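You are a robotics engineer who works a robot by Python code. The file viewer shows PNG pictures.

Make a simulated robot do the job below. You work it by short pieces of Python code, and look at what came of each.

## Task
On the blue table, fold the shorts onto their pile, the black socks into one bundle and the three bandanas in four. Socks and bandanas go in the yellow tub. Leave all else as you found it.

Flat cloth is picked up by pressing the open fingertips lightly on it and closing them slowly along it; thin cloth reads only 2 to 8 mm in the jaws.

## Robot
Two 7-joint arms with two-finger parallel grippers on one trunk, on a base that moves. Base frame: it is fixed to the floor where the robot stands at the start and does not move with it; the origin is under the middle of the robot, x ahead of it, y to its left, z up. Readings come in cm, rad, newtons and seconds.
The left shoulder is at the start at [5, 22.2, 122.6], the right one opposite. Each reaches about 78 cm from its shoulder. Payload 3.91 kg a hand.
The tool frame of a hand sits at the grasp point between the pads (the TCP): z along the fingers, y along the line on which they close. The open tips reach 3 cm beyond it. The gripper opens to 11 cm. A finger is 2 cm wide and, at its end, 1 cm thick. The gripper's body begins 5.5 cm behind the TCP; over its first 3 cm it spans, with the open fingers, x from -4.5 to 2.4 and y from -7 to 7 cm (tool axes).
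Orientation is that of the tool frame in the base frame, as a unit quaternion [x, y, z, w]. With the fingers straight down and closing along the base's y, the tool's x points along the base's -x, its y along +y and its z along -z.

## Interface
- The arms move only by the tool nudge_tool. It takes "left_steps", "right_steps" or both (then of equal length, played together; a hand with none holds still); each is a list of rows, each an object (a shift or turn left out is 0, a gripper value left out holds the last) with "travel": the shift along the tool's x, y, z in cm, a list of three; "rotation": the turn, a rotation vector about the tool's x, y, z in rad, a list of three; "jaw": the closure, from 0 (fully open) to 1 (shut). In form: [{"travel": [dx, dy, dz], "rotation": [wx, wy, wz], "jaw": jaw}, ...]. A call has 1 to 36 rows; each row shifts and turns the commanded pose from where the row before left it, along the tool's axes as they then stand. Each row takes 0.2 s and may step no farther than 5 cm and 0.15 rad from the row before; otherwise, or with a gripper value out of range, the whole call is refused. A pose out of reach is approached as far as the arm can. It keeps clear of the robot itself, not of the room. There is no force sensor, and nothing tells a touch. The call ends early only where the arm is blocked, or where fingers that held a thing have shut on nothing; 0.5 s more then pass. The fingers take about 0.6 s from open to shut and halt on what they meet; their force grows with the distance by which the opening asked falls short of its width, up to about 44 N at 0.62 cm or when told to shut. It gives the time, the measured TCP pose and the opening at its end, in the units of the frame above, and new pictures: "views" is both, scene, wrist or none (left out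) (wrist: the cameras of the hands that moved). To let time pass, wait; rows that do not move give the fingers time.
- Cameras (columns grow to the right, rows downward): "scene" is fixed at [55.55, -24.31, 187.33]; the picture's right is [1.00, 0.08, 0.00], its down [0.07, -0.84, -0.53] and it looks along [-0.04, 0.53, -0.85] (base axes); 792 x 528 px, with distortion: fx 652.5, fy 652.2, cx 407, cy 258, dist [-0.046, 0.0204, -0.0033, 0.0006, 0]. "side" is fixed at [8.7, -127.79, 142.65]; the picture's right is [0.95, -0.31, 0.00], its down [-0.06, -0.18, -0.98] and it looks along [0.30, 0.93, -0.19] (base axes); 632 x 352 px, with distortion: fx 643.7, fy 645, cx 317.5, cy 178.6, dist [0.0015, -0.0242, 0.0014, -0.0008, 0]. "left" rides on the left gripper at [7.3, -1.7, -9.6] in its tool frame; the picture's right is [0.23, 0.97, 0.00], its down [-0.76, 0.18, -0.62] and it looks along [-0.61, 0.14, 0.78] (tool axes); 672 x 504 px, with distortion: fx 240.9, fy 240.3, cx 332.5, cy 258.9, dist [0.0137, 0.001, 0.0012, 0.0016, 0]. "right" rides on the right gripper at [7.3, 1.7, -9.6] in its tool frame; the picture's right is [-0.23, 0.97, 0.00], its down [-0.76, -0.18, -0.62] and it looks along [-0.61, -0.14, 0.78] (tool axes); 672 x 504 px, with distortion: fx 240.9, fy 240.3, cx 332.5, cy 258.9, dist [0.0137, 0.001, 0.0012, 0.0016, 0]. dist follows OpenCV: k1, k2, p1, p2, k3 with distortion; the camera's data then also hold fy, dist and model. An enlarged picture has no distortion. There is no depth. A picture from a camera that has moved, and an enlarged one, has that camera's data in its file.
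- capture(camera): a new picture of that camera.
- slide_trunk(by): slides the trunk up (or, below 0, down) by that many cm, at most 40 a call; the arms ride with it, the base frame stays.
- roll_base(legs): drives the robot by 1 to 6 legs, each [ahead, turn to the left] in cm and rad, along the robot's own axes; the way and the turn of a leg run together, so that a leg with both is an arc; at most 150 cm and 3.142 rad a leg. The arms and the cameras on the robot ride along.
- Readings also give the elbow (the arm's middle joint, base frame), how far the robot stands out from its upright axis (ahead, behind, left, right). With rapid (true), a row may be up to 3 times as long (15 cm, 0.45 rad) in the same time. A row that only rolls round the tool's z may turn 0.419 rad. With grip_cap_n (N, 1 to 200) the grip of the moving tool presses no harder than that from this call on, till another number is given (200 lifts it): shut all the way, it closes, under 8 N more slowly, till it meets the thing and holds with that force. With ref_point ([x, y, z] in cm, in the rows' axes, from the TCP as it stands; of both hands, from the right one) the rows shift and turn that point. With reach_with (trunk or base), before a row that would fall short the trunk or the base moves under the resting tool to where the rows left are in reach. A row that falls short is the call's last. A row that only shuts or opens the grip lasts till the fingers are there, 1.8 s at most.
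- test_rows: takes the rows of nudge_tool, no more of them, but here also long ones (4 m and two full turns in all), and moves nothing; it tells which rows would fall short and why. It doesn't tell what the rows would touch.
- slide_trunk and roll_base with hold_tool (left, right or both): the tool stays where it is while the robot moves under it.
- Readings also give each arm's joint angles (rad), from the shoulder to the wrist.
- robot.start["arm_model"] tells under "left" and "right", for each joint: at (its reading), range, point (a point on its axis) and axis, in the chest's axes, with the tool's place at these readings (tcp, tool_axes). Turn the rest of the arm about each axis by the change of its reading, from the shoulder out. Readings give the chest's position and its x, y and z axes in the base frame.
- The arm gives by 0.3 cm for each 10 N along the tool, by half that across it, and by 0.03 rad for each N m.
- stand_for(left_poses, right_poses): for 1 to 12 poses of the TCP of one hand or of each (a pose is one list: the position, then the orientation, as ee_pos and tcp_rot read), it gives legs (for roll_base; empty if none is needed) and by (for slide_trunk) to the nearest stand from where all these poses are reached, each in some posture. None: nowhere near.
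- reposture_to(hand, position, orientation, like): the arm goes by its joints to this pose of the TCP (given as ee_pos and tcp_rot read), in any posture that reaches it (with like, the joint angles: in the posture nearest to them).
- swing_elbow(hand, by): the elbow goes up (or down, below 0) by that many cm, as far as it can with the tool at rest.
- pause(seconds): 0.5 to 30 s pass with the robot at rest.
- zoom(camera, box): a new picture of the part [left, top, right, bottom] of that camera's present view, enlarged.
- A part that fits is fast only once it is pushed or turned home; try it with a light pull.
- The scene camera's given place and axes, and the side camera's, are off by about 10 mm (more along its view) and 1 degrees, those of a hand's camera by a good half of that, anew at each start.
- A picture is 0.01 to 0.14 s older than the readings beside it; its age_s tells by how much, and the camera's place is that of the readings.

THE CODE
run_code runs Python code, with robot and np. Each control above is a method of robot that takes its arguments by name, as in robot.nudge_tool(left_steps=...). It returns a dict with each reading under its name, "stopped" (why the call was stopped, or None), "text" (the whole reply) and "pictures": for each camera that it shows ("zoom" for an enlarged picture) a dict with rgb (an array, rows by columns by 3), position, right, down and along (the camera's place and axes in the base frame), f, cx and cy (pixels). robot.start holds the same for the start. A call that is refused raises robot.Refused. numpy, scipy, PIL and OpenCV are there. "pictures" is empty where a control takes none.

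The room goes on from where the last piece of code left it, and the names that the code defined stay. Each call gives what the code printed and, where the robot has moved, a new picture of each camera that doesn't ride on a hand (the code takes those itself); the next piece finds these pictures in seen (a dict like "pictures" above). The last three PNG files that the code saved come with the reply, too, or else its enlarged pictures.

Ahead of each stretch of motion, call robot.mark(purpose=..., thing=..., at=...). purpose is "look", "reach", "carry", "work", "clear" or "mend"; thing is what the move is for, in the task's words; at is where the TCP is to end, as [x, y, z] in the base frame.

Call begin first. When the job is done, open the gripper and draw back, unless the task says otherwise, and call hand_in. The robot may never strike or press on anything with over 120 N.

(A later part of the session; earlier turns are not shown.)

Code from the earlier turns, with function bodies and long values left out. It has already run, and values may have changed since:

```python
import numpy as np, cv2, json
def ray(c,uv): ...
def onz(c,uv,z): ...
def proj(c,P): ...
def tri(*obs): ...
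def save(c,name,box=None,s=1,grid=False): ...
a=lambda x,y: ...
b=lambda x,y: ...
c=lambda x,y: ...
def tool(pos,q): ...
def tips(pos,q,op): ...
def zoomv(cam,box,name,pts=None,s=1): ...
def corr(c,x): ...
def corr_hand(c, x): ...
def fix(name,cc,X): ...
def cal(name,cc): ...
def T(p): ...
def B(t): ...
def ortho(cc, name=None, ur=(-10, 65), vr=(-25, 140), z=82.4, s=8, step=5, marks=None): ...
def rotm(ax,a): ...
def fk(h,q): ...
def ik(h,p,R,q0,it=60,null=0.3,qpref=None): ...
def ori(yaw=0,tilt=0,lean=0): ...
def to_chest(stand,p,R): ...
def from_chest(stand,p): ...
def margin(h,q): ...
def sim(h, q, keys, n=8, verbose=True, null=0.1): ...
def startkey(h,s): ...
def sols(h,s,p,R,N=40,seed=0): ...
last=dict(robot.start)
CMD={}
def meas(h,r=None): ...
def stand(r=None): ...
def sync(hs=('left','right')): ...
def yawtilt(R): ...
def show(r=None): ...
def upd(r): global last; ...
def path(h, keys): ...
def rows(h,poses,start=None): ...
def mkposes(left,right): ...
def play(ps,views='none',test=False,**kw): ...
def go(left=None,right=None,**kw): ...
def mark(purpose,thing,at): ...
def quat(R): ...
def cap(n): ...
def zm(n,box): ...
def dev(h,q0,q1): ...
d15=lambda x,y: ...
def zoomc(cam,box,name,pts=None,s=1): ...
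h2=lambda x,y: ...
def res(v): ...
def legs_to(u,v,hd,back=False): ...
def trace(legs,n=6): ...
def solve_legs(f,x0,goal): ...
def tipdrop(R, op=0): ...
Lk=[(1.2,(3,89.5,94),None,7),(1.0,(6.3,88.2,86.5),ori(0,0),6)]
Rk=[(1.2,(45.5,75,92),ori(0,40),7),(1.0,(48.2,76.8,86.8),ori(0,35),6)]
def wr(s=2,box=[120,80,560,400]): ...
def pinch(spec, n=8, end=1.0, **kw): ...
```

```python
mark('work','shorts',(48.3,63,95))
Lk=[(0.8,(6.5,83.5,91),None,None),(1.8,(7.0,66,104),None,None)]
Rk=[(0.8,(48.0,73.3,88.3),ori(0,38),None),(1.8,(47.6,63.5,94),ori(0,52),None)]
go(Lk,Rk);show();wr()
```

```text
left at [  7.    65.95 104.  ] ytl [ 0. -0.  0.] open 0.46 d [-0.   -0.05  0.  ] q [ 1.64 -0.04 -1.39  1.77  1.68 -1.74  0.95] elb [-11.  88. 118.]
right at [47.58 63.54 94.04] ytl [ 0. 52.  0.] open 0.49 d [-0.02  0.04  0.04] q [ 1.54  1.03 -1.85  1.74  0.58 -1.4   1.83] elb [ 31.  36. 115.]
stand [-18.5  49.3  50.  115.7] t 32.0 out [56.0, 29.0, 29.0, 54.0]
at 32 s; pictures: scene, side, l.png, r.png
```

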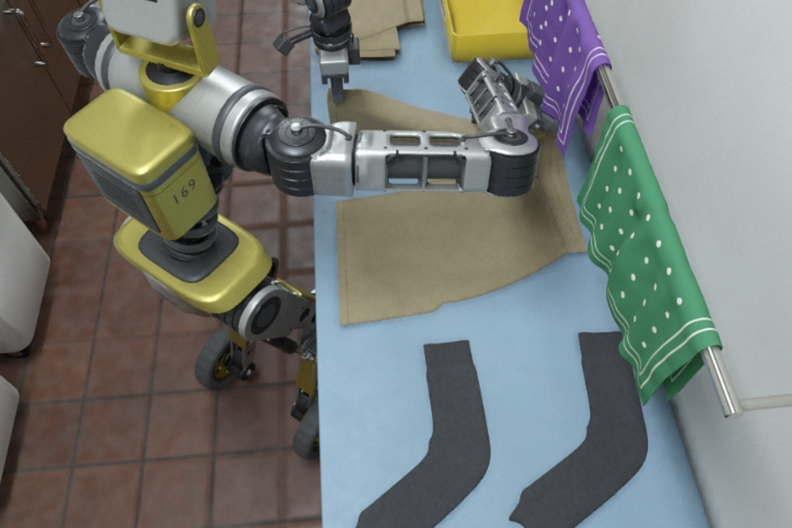

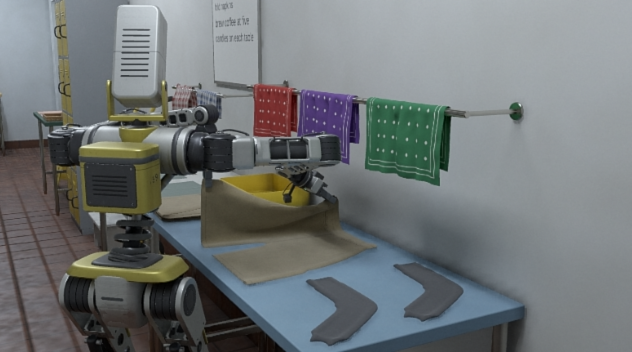

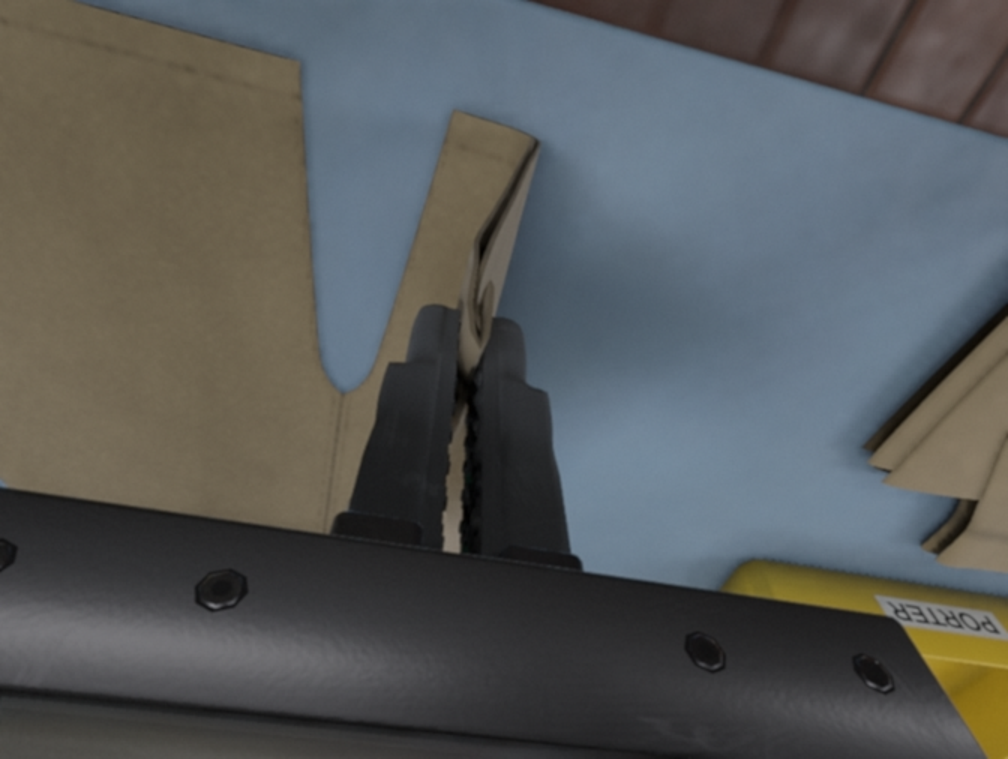

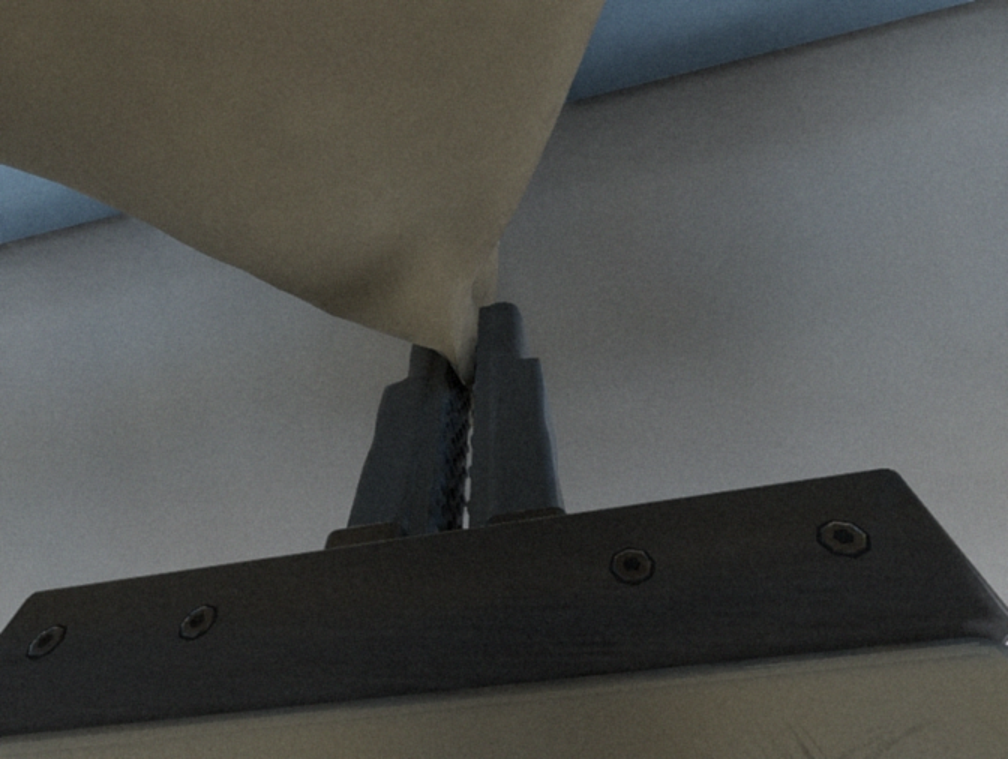

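```python
zoomc('side',[180,160,390,290],'a.png',s=1.5)
s=stand();S_=lambda hd:(s[0],s[1],hd,s[3])
def cur(h): return (stand(),CMD[h][0],CMD[h][1])
for hd in(0,8):
    print(hd)
    sim('left',last['left_joint angles'],[cur('left'),(S_(50),(7,59,105),ori(0,0)),(S_(hd),(7,59,105),ori(0,0)),(S_(hd),(7,45,97),ori(0,0)),(S_(hd),(6.3,34,86.5),ori(0,0))],null=.03)
    sim('right',last['right_joint angles'],[cur('right'),(S_(50),(47.6,58.5,94),ori(0,52)),(S_(hd),(47.6,58.5,94),ori(0,52)),(S_(hd),(48,52,91),ori(0,45)),(S_(hd),(48.1,46.5,86.5),ori(0,38))],null=.03)
```

```text
0
l [  7  59 105] q [ 1.79 -0.21 -1.44  1.73  1.79 -1.62  1.09] err 0.00 marg 0.19 elb [ -8.  84. 122.] wr [  7.  59. 124.] ext 41.1
l [  7  59 105] q [ 1.88  0.64 -1.5   2.38  1.93 -1.57  1.75] err 0.00 marg 0.13 elb [ 10.  88. 123.] wr [  7.  59. 124.] ext 25.4
l [ 7 45 97] q [ 1.76  0.08 -1.7   2.06  1.69 -1.39  1.96] err 0.00 marg 0.15 elb [ 16.  72. 121.] wr [  7.  45. 116.] ext 33.5
l [ 6.3 34.  86.5] q [ 1.51 -0.31 -1.86  1.6   1.5  -1.3   1.93] err 0.00 marg 0.09 elb [ 14.  61. 113.] wr [  6.  34. 106.] ext 43.7
r [47.6 58.5 94. ] q [ 1.49  1.2  -1.81  1.87  0.52 -1.39  1.8 ] err 0.00 marg 0.60 elb [ 30.  31. 114.] wr [ 33.  58. 106.] ext 38.0
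r [47.6 58.5 94. ] q [ 1.4  -0.27 -1.69  0.66  0.65 -0.97  1.3 ] err 0.00 marg 0.14 elb [ 14.  37. 111.] wr [ 33.  58. 106.] ext 56.7
r [48 52 91] q [ 1.36 -0.07 -1.62  0.82  0.72 -0.99  1.18] err 0.00 marg 0.16 elb [ 15.  31. 109.] wr [ 35.  52. 104.] ext 55.3
r [48.1 46.5 86.5] q [ 1.29  0.04 -1.57  0.81  0.81 -0.95  1.02] err 0.00 marg 0.35 elb [ 15.  28. 108.] wr [ 36.  46. 101.] ext 55.4
8
l [  7  59 105] q [ 1.79 -0.21 -1.44  1.73  1.79 -1.62  1.09] err 0.00 marg 0.19 elb [ -8.  84. 122.] wr [  7.  59. 124.] ext 41.1
l [  7  59 105] q [ 1.86  0.49 -1.5   2.27  1.9  -1.56  1.65] err 0.00 marg 0.24 elb [  7.  88. 124.] wr [  7.  59. 124.] ext 28.3
l [ 7 45 97] q [ 1.76 -0.04 -1.69  1.96  1.7  -1.38  1.84] err 0.00 marg 0.26 elb [ 13.  73. 121.] wr [  7.  45. 116.] ext 35.9
l [ 6.3 34.  86.5] q [ 1.39 -0.38 -1.8   1.5   1.41 -1.41  1.81] err 2.23 marg 0.02 elb [ 11.  63. 110.] wr [  7.  35. 105.] ext 45.5
r [47.6 58.5 94. ] q [ 1.49  1.2  -1.81  1.87  0.52 -1.39  1.8 ] err 0.00 marg 0.60 elb [ 30.  31. 114.] wr [ 33.  58. 106.] ext 38.0
r [47.6 58.5 94. ] q [ 1.43  0.   -1.7   0.96  0.61 -1.1   1.44] err 0.00 marg 0.40 elb [ 18.  34. 111.] wr [ 33.  58. 106.] ext 53.7
r [48 52 91] q [ 1.38  0.19 -1.65  1.08  0.69 -1.07  1.33] err 0.00 marg 0.43 elb [ 19.  28. 110.] wr [ 35.  52. 104.] ext 52.3
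r [48.1 46.5 86.5] q [ 1.31  0.3  -1.61  1.07  0.78 -1.01  1.19] err 0.00 marg 0.61 elb [ 18.  25. 108.] wr [ 36.  46. 101.] ext 52.4
at 33 s; pictures: a.png
```

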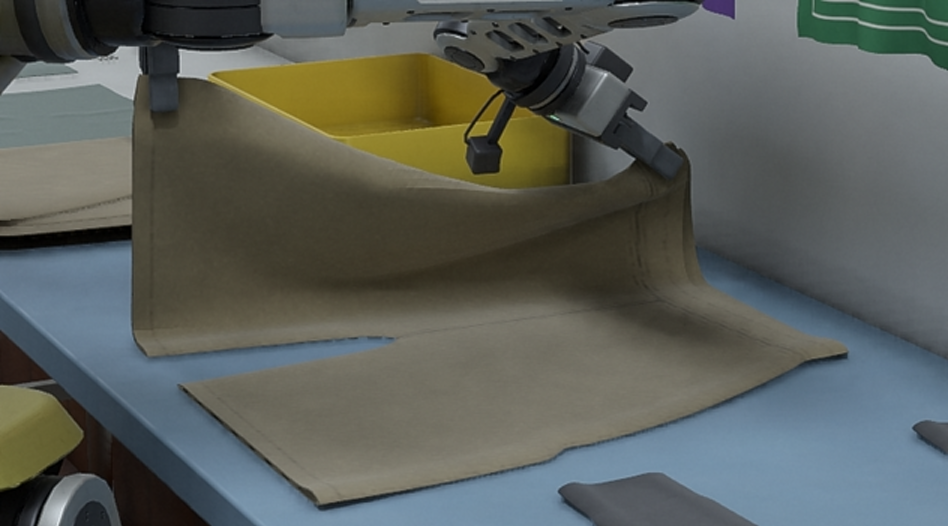

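```python
mark('work','shorts',(47.6,57.5,94))
go([(1.0,(7,58.5,105),None,None)],[(1.0,(47.6,57.5,94),None,None)]);show()
upd(robot.roll_base(legs=[[0,float(np.radians(1-stand()[2]))]],hold_tool='both'));show();print(last['text'][:300])
```

```text
left at [  6.96  58.5  104.97] ytl [ 0. -0.  0.] open 0.46 d [-0.04  0.   -0.03] q [ 1.74 -0.23 -1.42  1.73  1.75 -1.66  1.1 ] elb [ -8.  83. 121.]
right at [47.61 57.48 93.97] ytl [ 0. 52.  0.] open 0.49 d [ 0.01 -0.02 -0.03] q [ 1.53  1.23 -1.87  1.89  0.51 -1.36  1.82] elb [ 30.  30. 115.]
stand [-18.5  49.3  50.  116.1] t 34.2 out [52.0, 29.0, 29.0, 56.0]
left at [  6.95  58.64 105.  ] ytl [ 0. -0.  0.] open 0.46 d [-0.05  0.14  0.  ] q [ 1.72  0.58 -1.37  2.36  1.86 -1.68  1.78] elb [ 11.  87. 120.]
right at [47.53 57.83 93.98] ytl [ 0. 52.  0.] open 0.49 d [-0.07  0.33 -0.02] q [ 1.42 -0.18 -1.74  0.76  0.67 -0.99  1.36] elb [ 15.  35. 112.]
stand [-18.8  48.8   1.4 116. ] t 41.9 out [69.0, 29.0, 43.0, 29.0]
time: 41.9
left_ee_pos: [37.07, 58.92, 105.0]
left_tcp_rot: [-0.093, 0.996, 0.001, -0.001]
left_opening: 0.46
left_joint angles: [1.719, 0.583, -1.368, 2.36, 1.864, -1.681, 1.784]
left_elbow: [35.9, 87.5, 120.3]
right_ee_pos: [77.11, 65.54, 93.98]
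right_tcp_rot: [-0.083, 0.895, 0.042, 0.436]
right_o
at 42 s; pictures: scene, side
```

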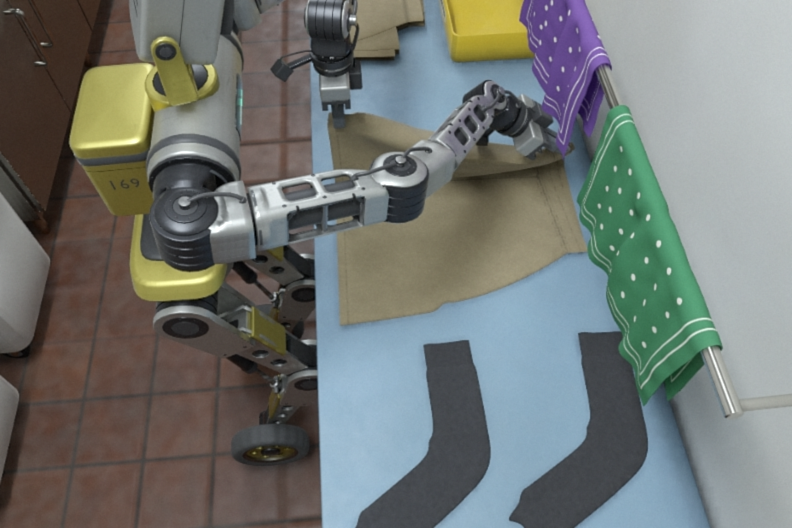

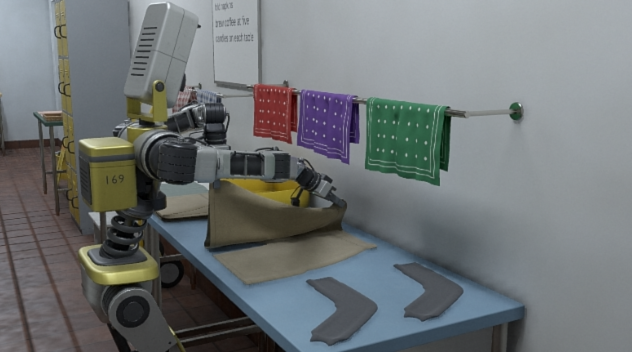

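```python
sync();
Sc=cap('scene');ortho(zm('scene',[310,90,640,350]),'a.png',ur=(-2,58),vr=(20,75),s=16,step=2)
ortho(cap('left'),'b.png',ur=(-2,40),vr=(20,80),s=16,step=2)
zoomc('side',[180,160,390,290],'c.png',s=1.5)
```

```text
at 42 s; pictures: a.png, b.png, c.png
```

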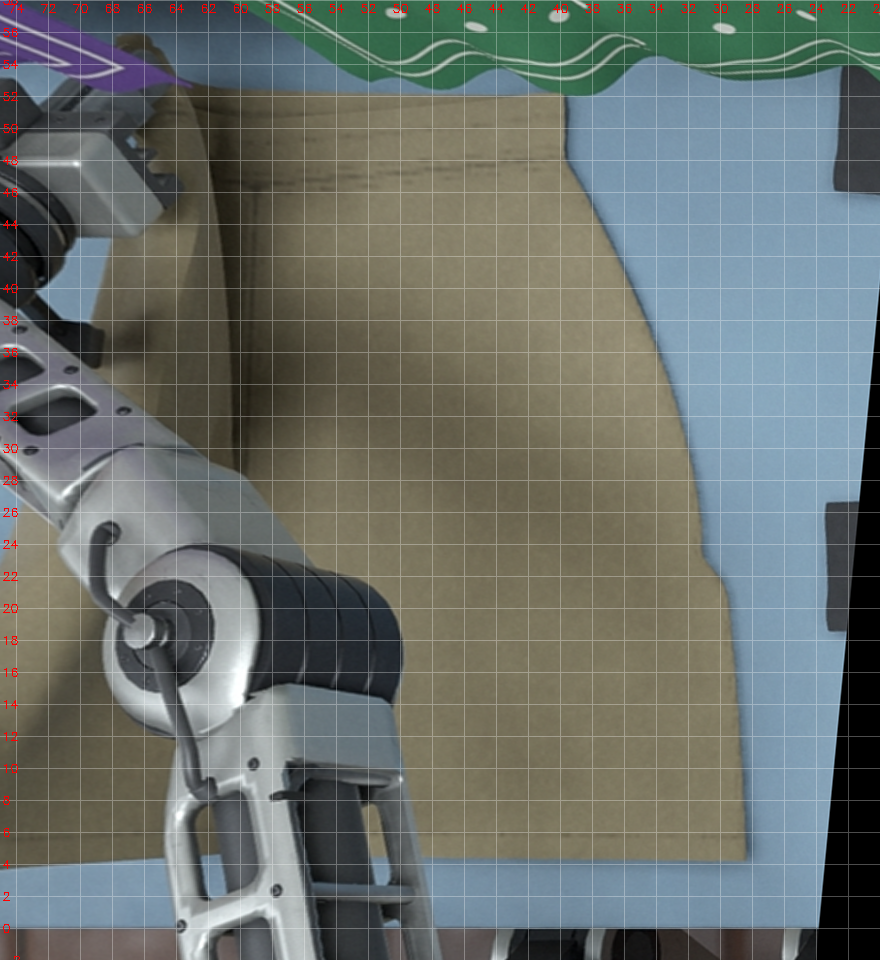

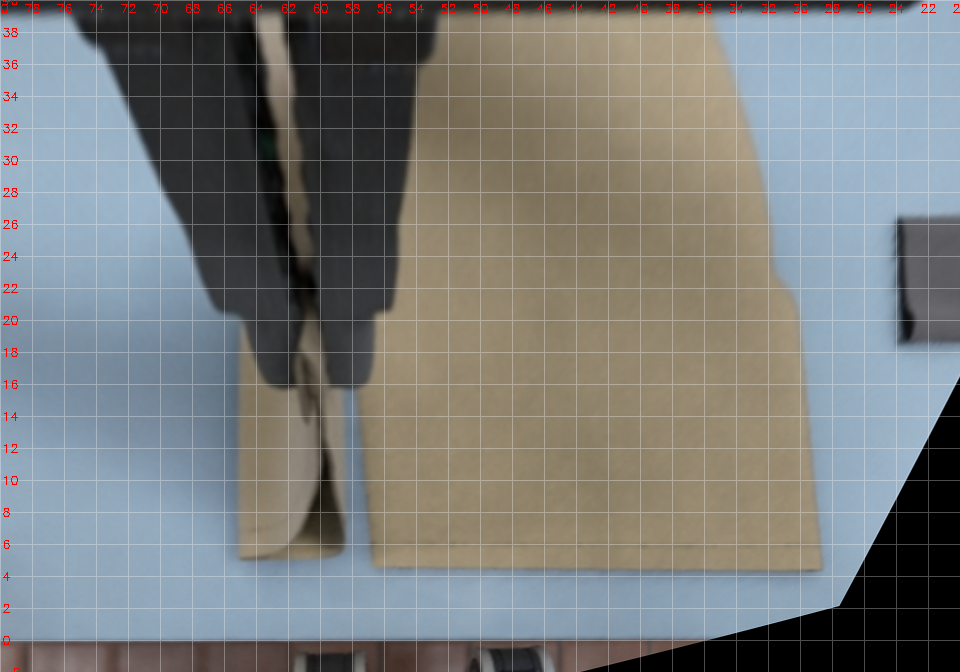

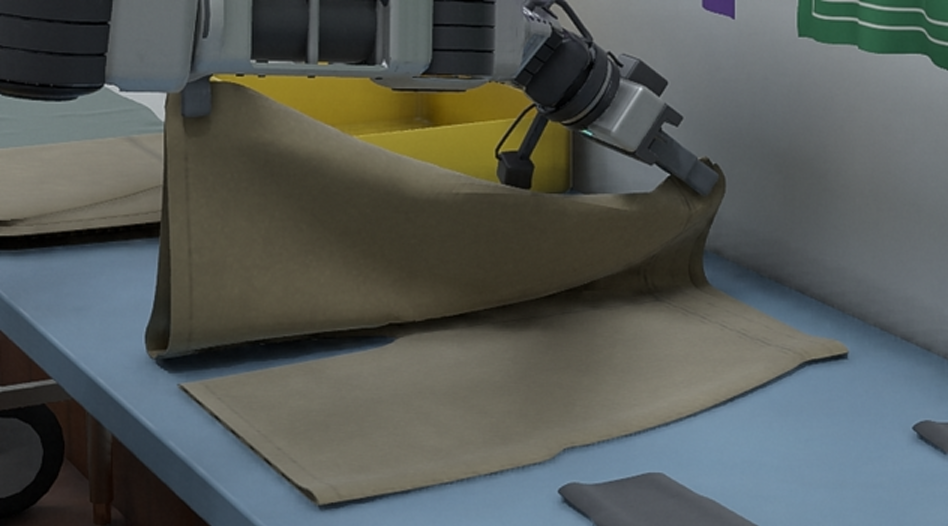

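```python
Lk=[(1.2,(6.8,46,98),None,None),(1.0,(6.5,36.2,90),None,None),(0.8,(6.4,33.8,86.8),None,None)]
Rk=[(1.2,(47.9,52,92),ori(0,46),None),(1.0,(48.3,47,88.6),ori(0,38),None),(0.8,(48.4,45.5,86.7),ori(0,35),None)]
r=go(Lk,Rk,test=True)
if 'every row' in r['text']:
    mark('work','shorts',(48.4,45.5,86.7))
    go(Lk,Rk);show();wr()
    zoomc('side',[180,160,390,290],'c.png',s=1.5)
```

```text
left 15 rows, max step 3.1 0.000
right 15 rows, max step 1.4 0.032
every row is in reach
left at [ 6.46 33.81 86.8 ] ytl [0. 0. 0.] open 0.46 d [0.06 0.01 0.  ] q [ 1.41 -0.31 -1.8   1.57  1.42 -1.4   1.89] elb [ 13.  61. 111.]
right at [48.31 45.48 86.72] ytl [ 0. 35. -0.] open 0.49 d [-0.09 -0.02  0.02] q [ 1.35  0.09 -1.67  0.82  0.96 -0.94  1.  ] elb [ 16.  27. 109.]
stand [-18.8  48.8   1.4 116. ] t 45.4 out [69.0, 29.0, 29.0, 30.0]
at 45 s; pictures: scene, side, l.png, r.png, c.png
```

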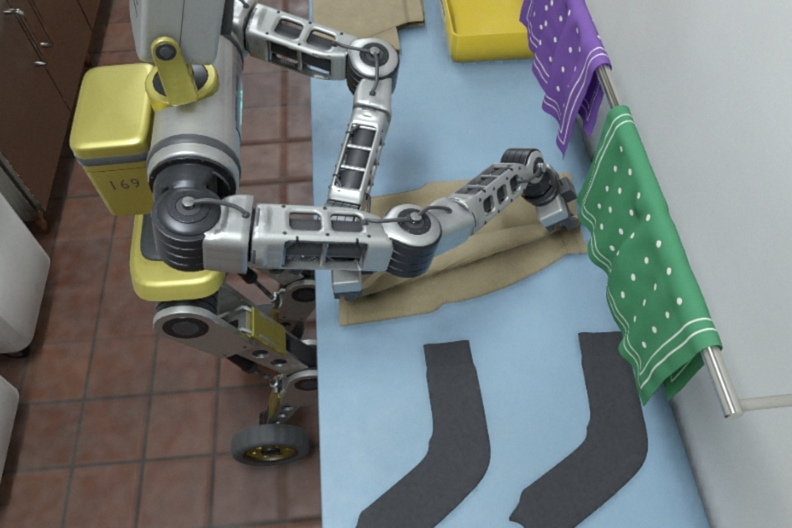

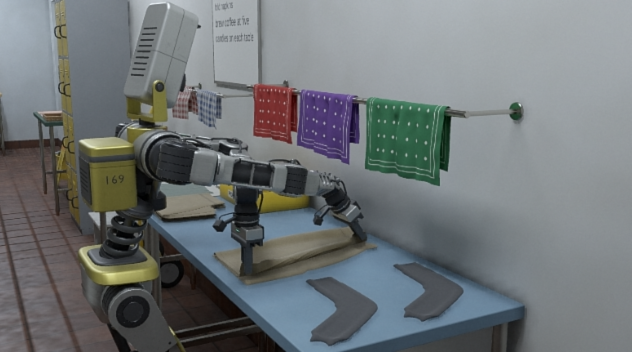

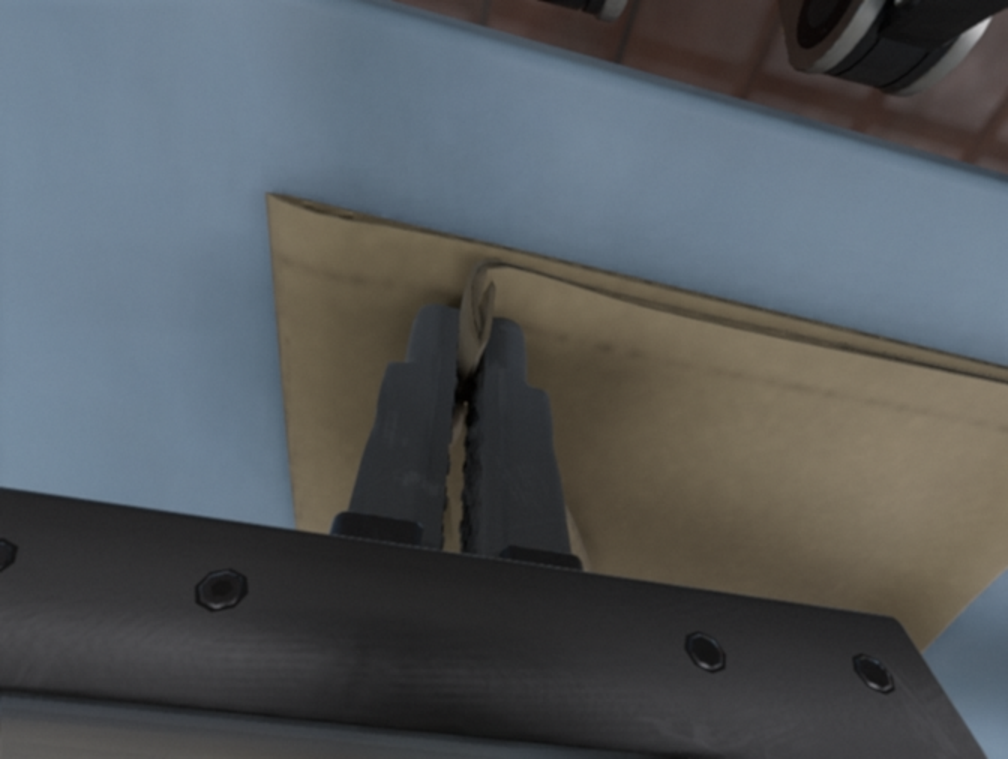

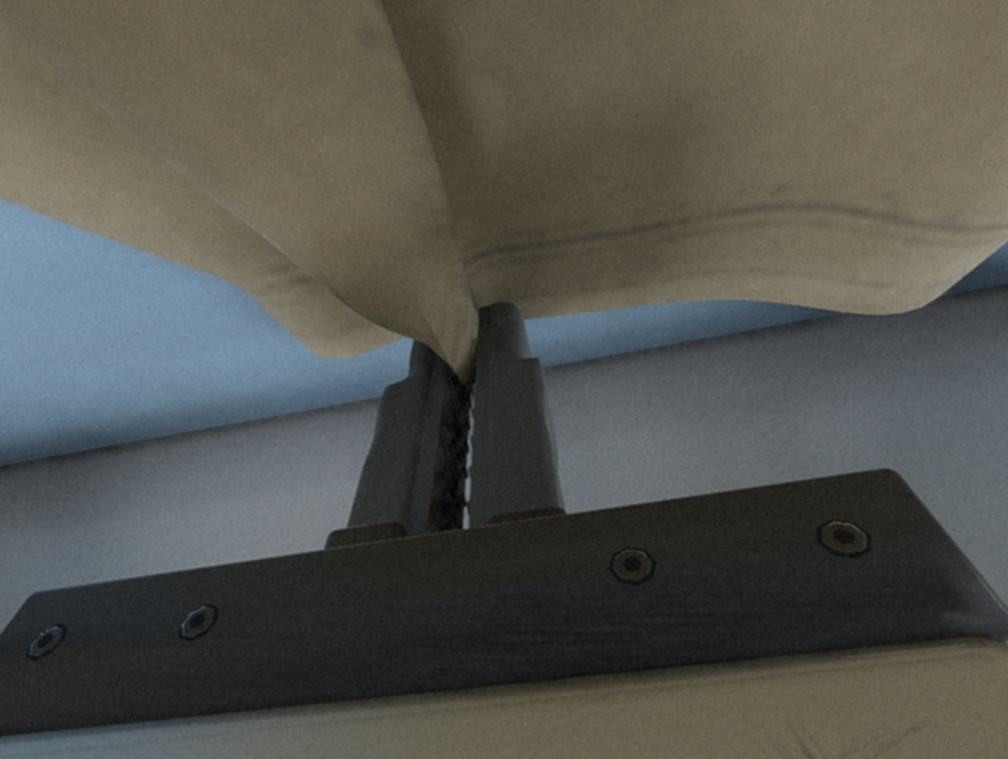

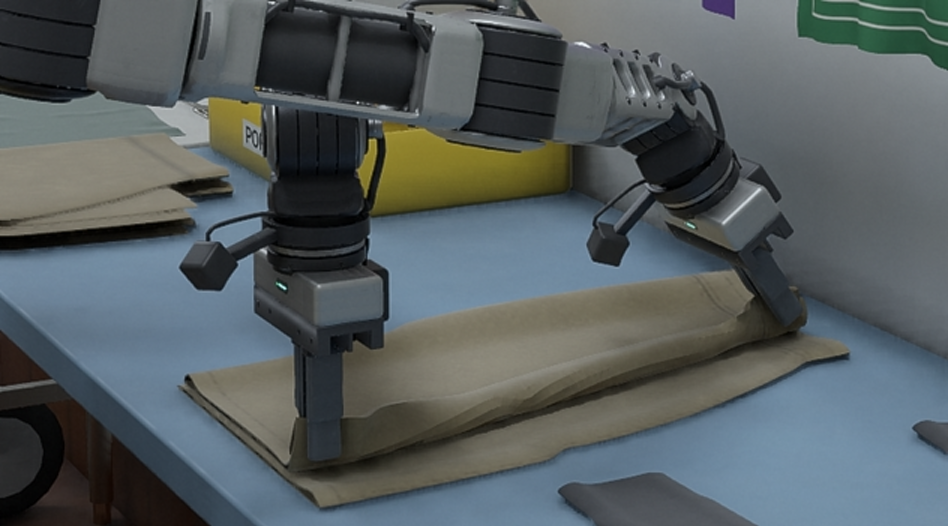

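```python
mark('clear','shorts',(47,45,91))
Lk=[(0.8,(6.5,33.8,87.0),None,10),(0.8,(7.5,36.5,90.5),None,10)]
Rk=[(0.8,(48.4,44.5,86.9),None,10),(0.8,(46,43,91),None,10)]
go(Lk,Rk);show();wr()
zoomc('side',[180,160,390,290],'c.png',s=1.5)
```

```text
left at [ 7.54 36.46 90.47] ytl [0. 0. 0.] open 10.03 d [ 0.04 -0.04 -0.03] q [ 1.48 -0.21 -1.72  1.69  1.47 -1.45  1.89] elb [ 15.  64. 113.]
right at [45.98 42.95 91.  ] ytl [-0. 35.  0.] open 9.99 d [-0.02 -0.05  0.  ] q [ 1.44  0.27 -1.68  1.14  0.96 -1.05  1.11] elb [ 16.  22. 112.]
stand [-18.8  48.8   1.3 116. ] t 47.5 out [67.0, 29.0, 29.0, 35.0]
at 47 s; pictures: scene, side, l.png, r.png, c.png
```

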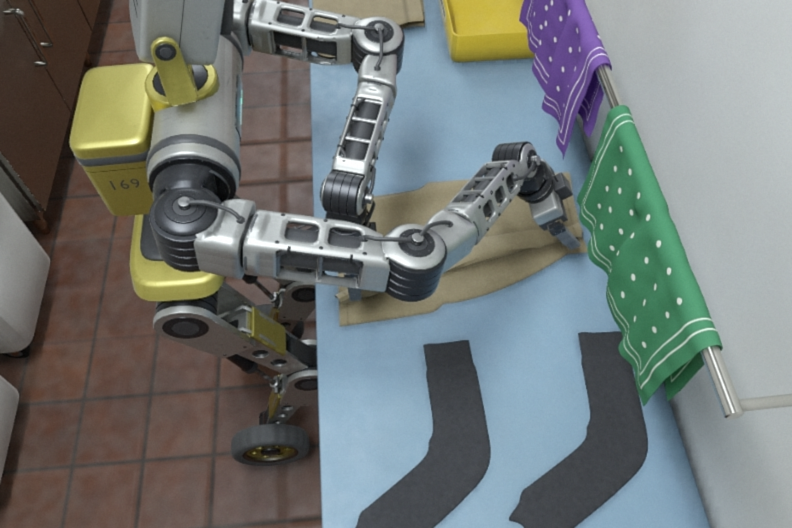

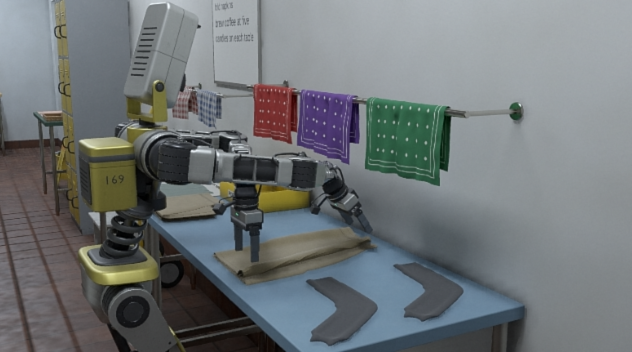

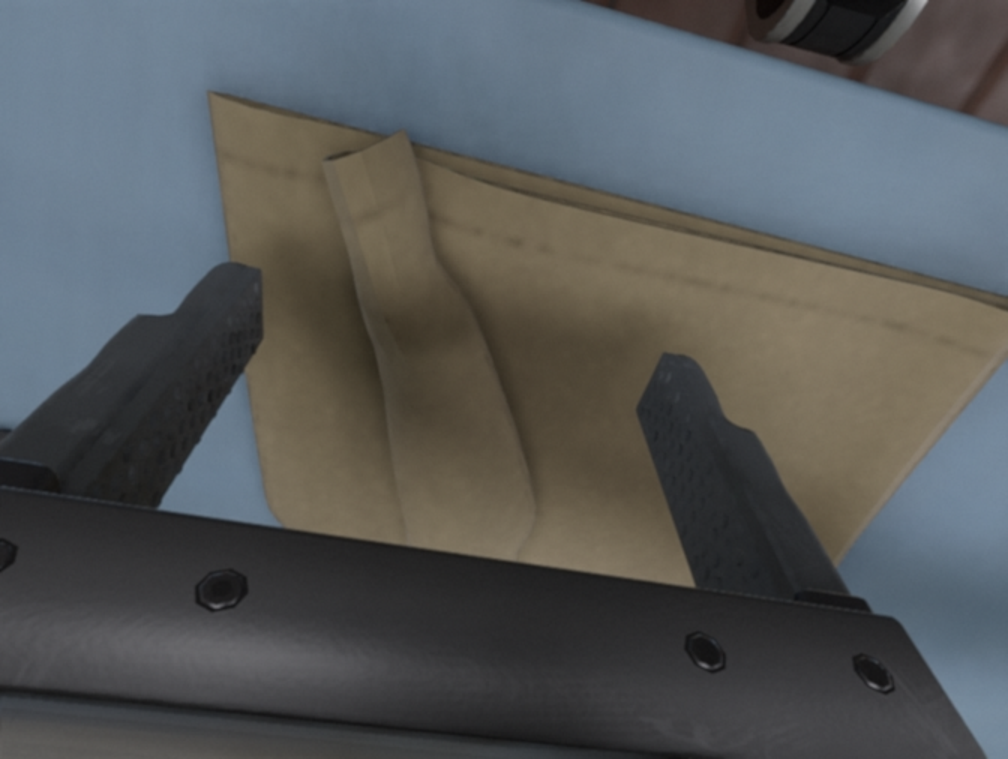

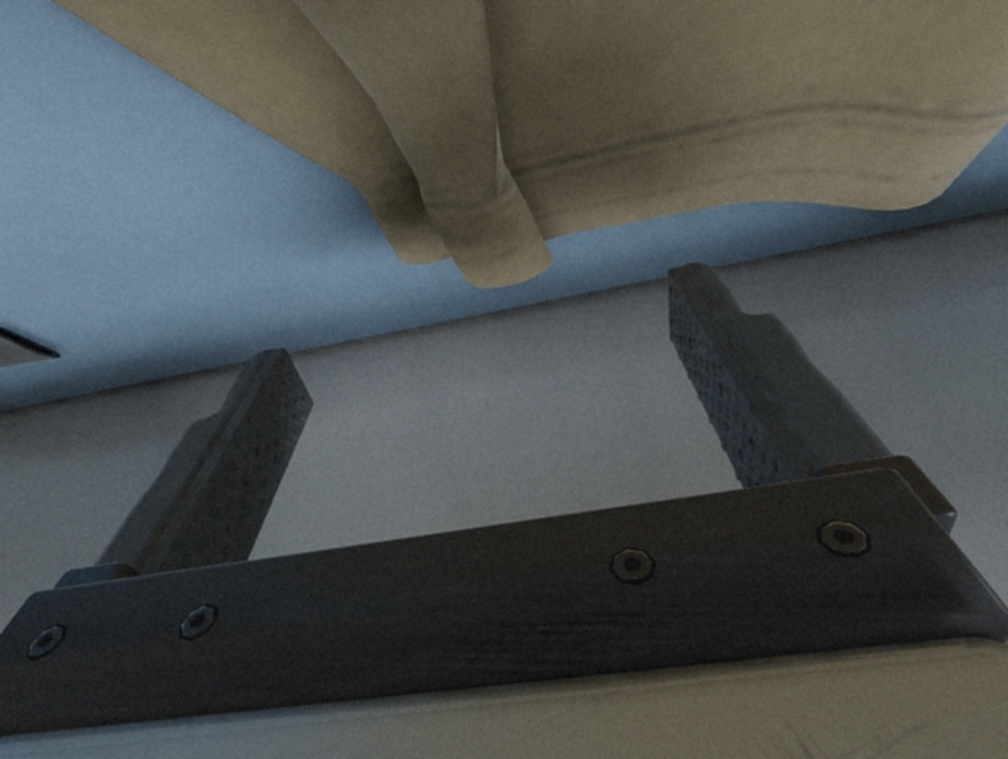

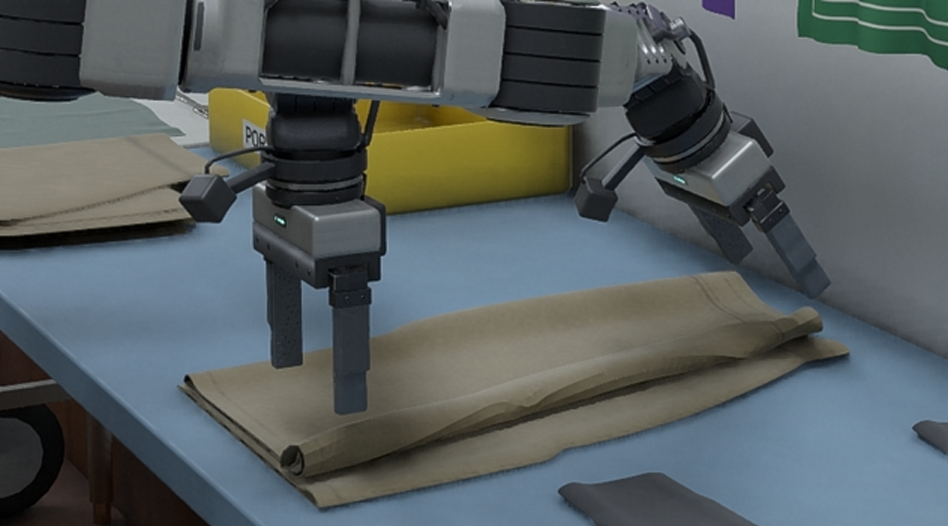

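```python
Lk=[(1.0,(11,47,93),ori(-25,0),None),(1.6,(23,57.5,93),ori(-90,0),7)]
Rk=[(1.0,(40,42,93),ori(25,25),None),(1.6,(28,41,92),ori(90,0),11)]
r=go(Lk,Rk,test=True)
sim('left',last['left_joint angles'],[cur('left')]+[(stand(),k[1],k[2]) for k in Lk],null=.03);sim('right',last['right_joint angles'],[cur('right')]+[(stand(),k[1],k[2]) for k in Rk],null=.03)
```

```text
left 13 rows, max step 3.0 0.190
right 13 rows, max step 2.0 0.203
every row is in reach
l [11 47 93] q [ 1.58  0.18 -1.72  1.99  1.52 -1.44  1.35] err 0.00 marg 0.26 elb [ 15.  75. 116.] wr [ 11.  47. 112.] ext 35.2
l [23.  57.5 93. ] q [ 1.61  0.49 -1.75  1.78  1.57 -1.41 -0.3 ] err 0.00 marg 0.53 elb [ 13.  84. 117.] wr [ 23.  58. 112.] ext 39.9
r [40 42 93] q [ 1.47  0.45 -1.6   1.37  1.26 -1.1   0.59] err 0.00 marg 0.68 elb [ 15.  16. 113.] wr [ 33.  39. 110.] ext 47.8
r [28 41 92] q [ 1.53  0.47 -1.68  1.59  1.54 -1.44 -0.42] err 0.00 marg 0.56 elb [ 14.  16. 115.] wr [ 28.  41. 111.] ext 43.9
at 47 s; pictures: scene, side
```

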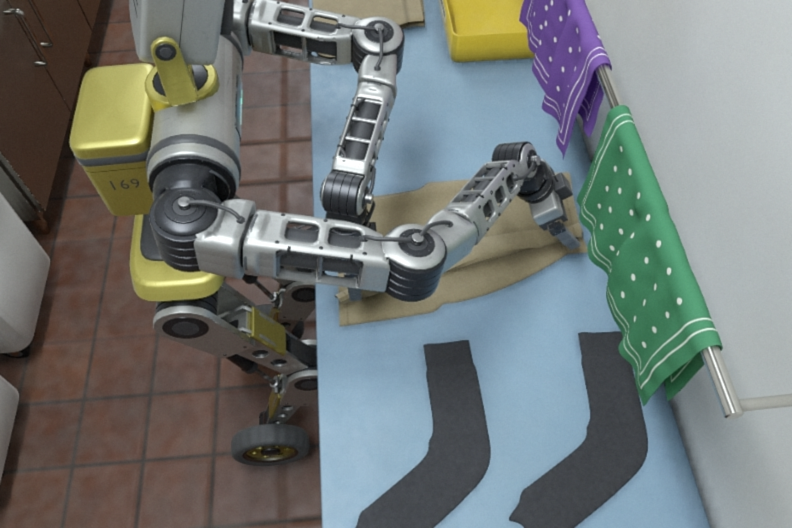

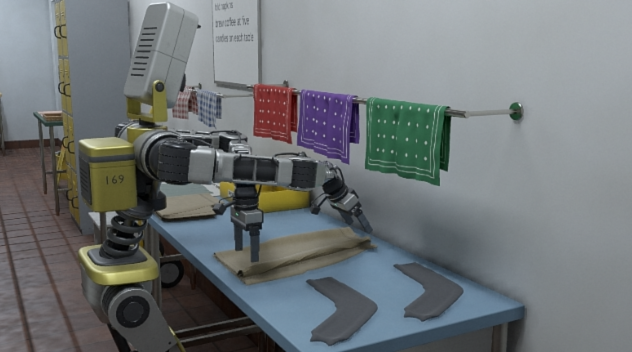

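```python
Lk=[(1.4,(12,48,93),ori(-38,0),None),(1.8,(23,57.5,93),ori(-90,0),7)]
Rk=[(1.4,(39,42,93),ori(38,20),None),(1.8,(28,41,92),ori(90,0),11)]
mark('mend','shorts',(28,41,92))
go(Lk,Rk);show()
ortho(zm('scene',[310,130,640,350]),'a.png',ur=(-2,58),vr=(20,70),s=16,step=2,z=83)
ortho(cap('right'),'b.png',ur=(-2,58),vr=(20,70),s=16,step=2,z=83.2)
zoomc('side',[195,200,390,290],'c.png',s=2)
```

```text
left at [23.   57.46 92.99] ytl [-90.  -0.  -0.] open 7.03 d [-0.   -0.04 -0.01] q [ 1.59  0.48 -1.72  1.78  1.56 -1.43 -0.29] elb [ 13.  84. 116.]
right at [28.02 40.95 91.97] ytl [90.  0. -0.] open 10.91 d [ 0.02 -0.05 -0.03] q [ 1.55  0.49 -1.7   1.61  1.54 -1.43 -0.42] elb [ 15.  16. 115.]
stand [-18.8  48.8   1.3 115.9] t 51.2 out [53.0, 29.0, 40.0, 41.0]
at 51 s; pictures: scene, side, a.png, b.png, c.png
```

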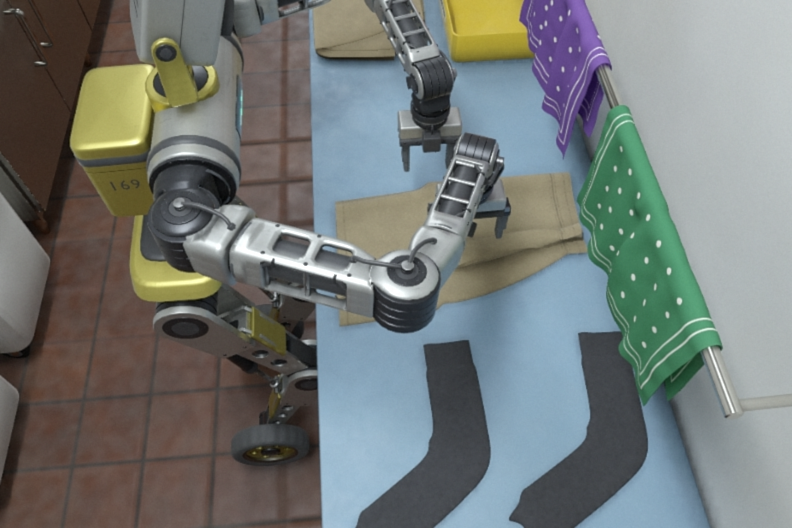

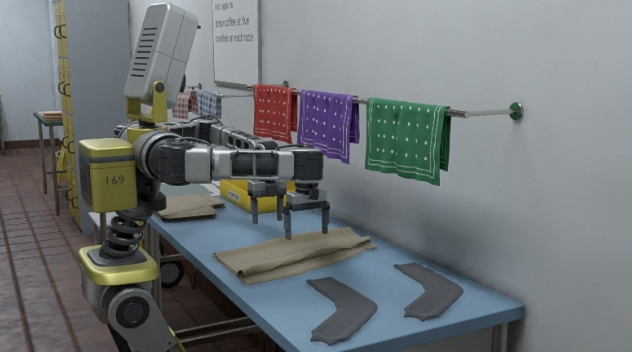

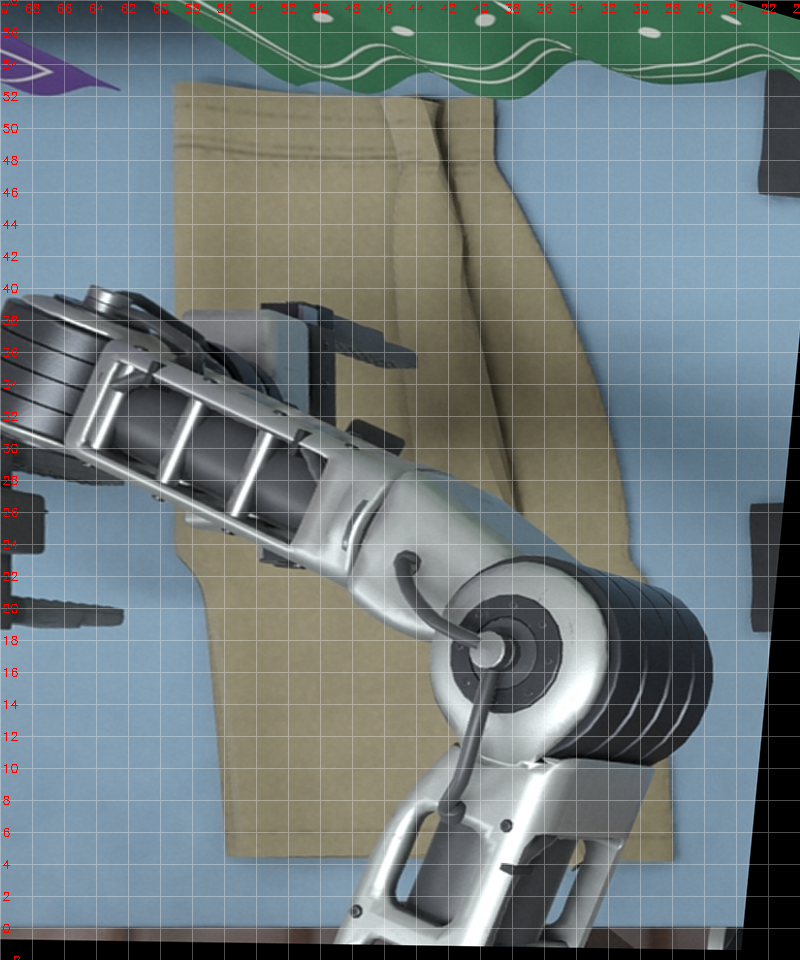

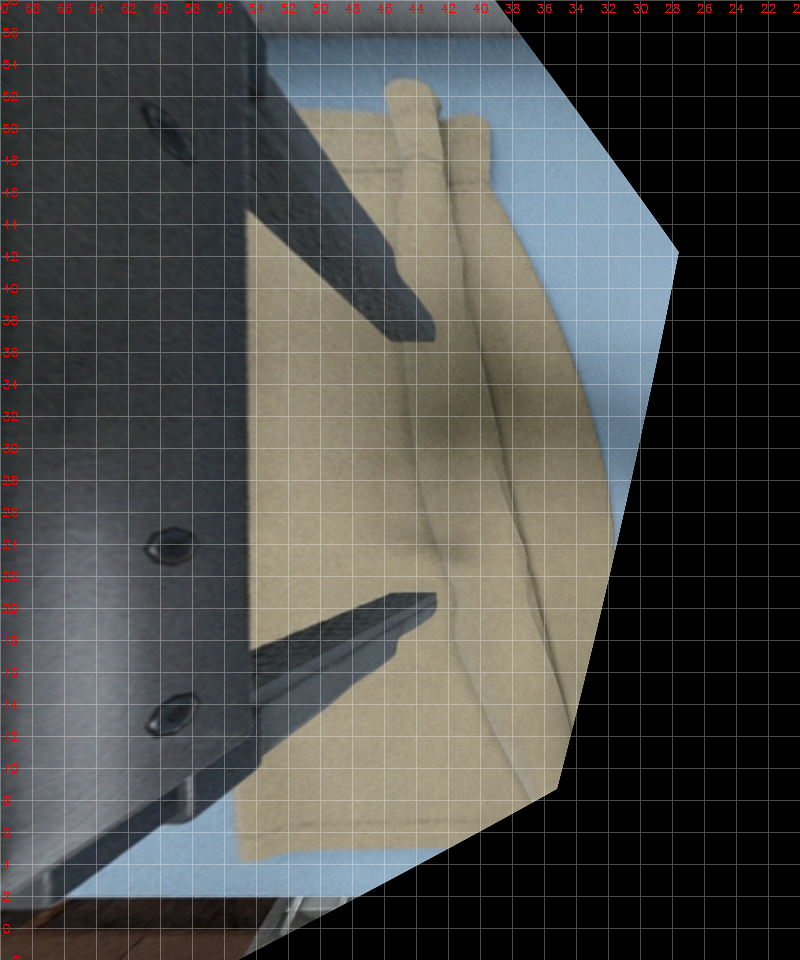

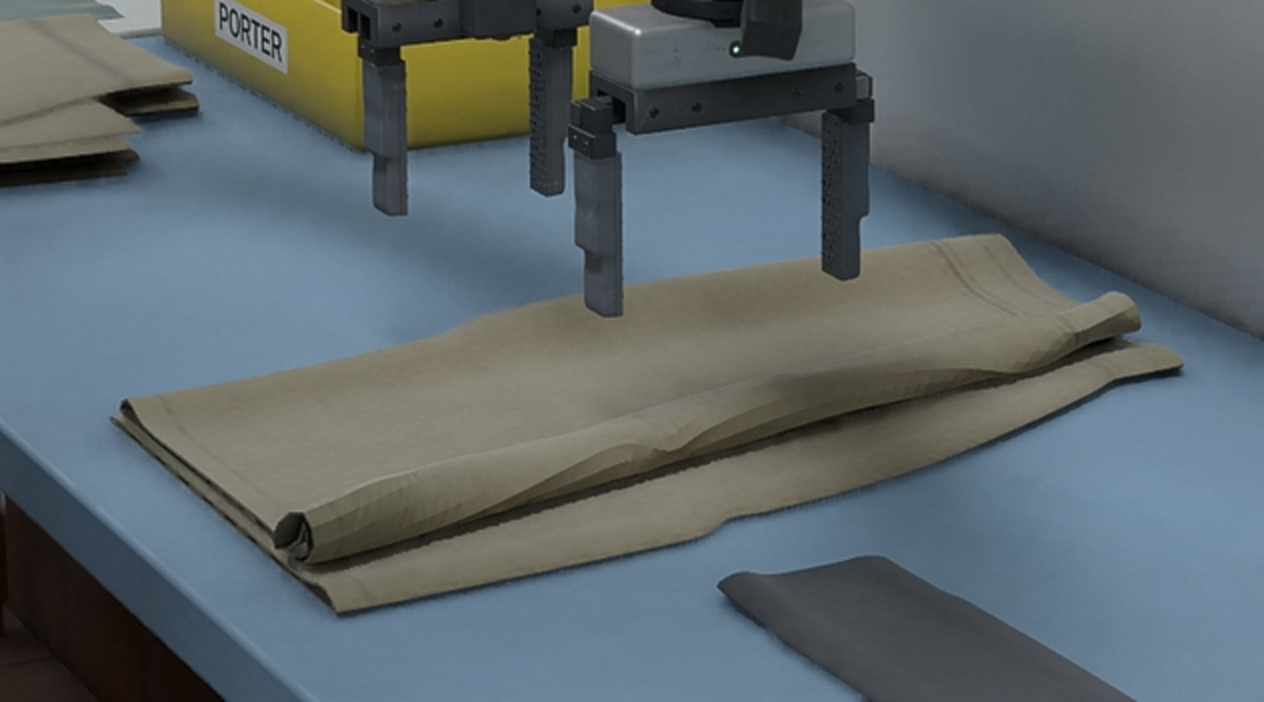

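```python
Rk=[(0.8,(27.1,44.6,88.5),ori(103,0),11),(0.6,(27,45.0,86.1),None,None),(2.2,(29.7,32.8,86.1),None,None),(0.6,(29.2,32.0,88.5),None,None)]
r=go(None,Rk,test=True)
if 'every row' in r['text']:
    mark('mend','shorts',(29.2,32,88.5))
    go(None,Rk);show()
    ortho(zm('scene',[310,130,640,350]),'a.png',ur=(-2,58),vr=(20,70),s=16,step=2,z=83)
    save(cap('right'),'b.png',s=1.5)
    zoomc('side',[195,200,390,290],'c.png',s=2)
```

```text
right 21 rows, max step 1.7 0.078
every row is in reach
left at [22.99 57.47 92.96] ytl [-90.  -0.  -0.] open 7.03 d [-0.01 -0.03 -0.04] q [ 1.58  0.48 -1.72  1.78  1.55 -1.43 -0.29] elb [ 13.  84. 116.]
right at [29.15 31.95 88.47] ytl [103.   0.  -0.] open 10.91 d [-0.05 -0.05 -0.03] q [ 1.5   0.7  -1.75  1.62  1.5  -1.35 -0.84] elb [ 11.  10. 114.]
stand [-18.8  48.8   1.4 115.9] t 55.8 out [54.0, 29.0, 40.0, 47.0]
at 56 s; pictures: scene, side, a.png, b.png, c.png
```

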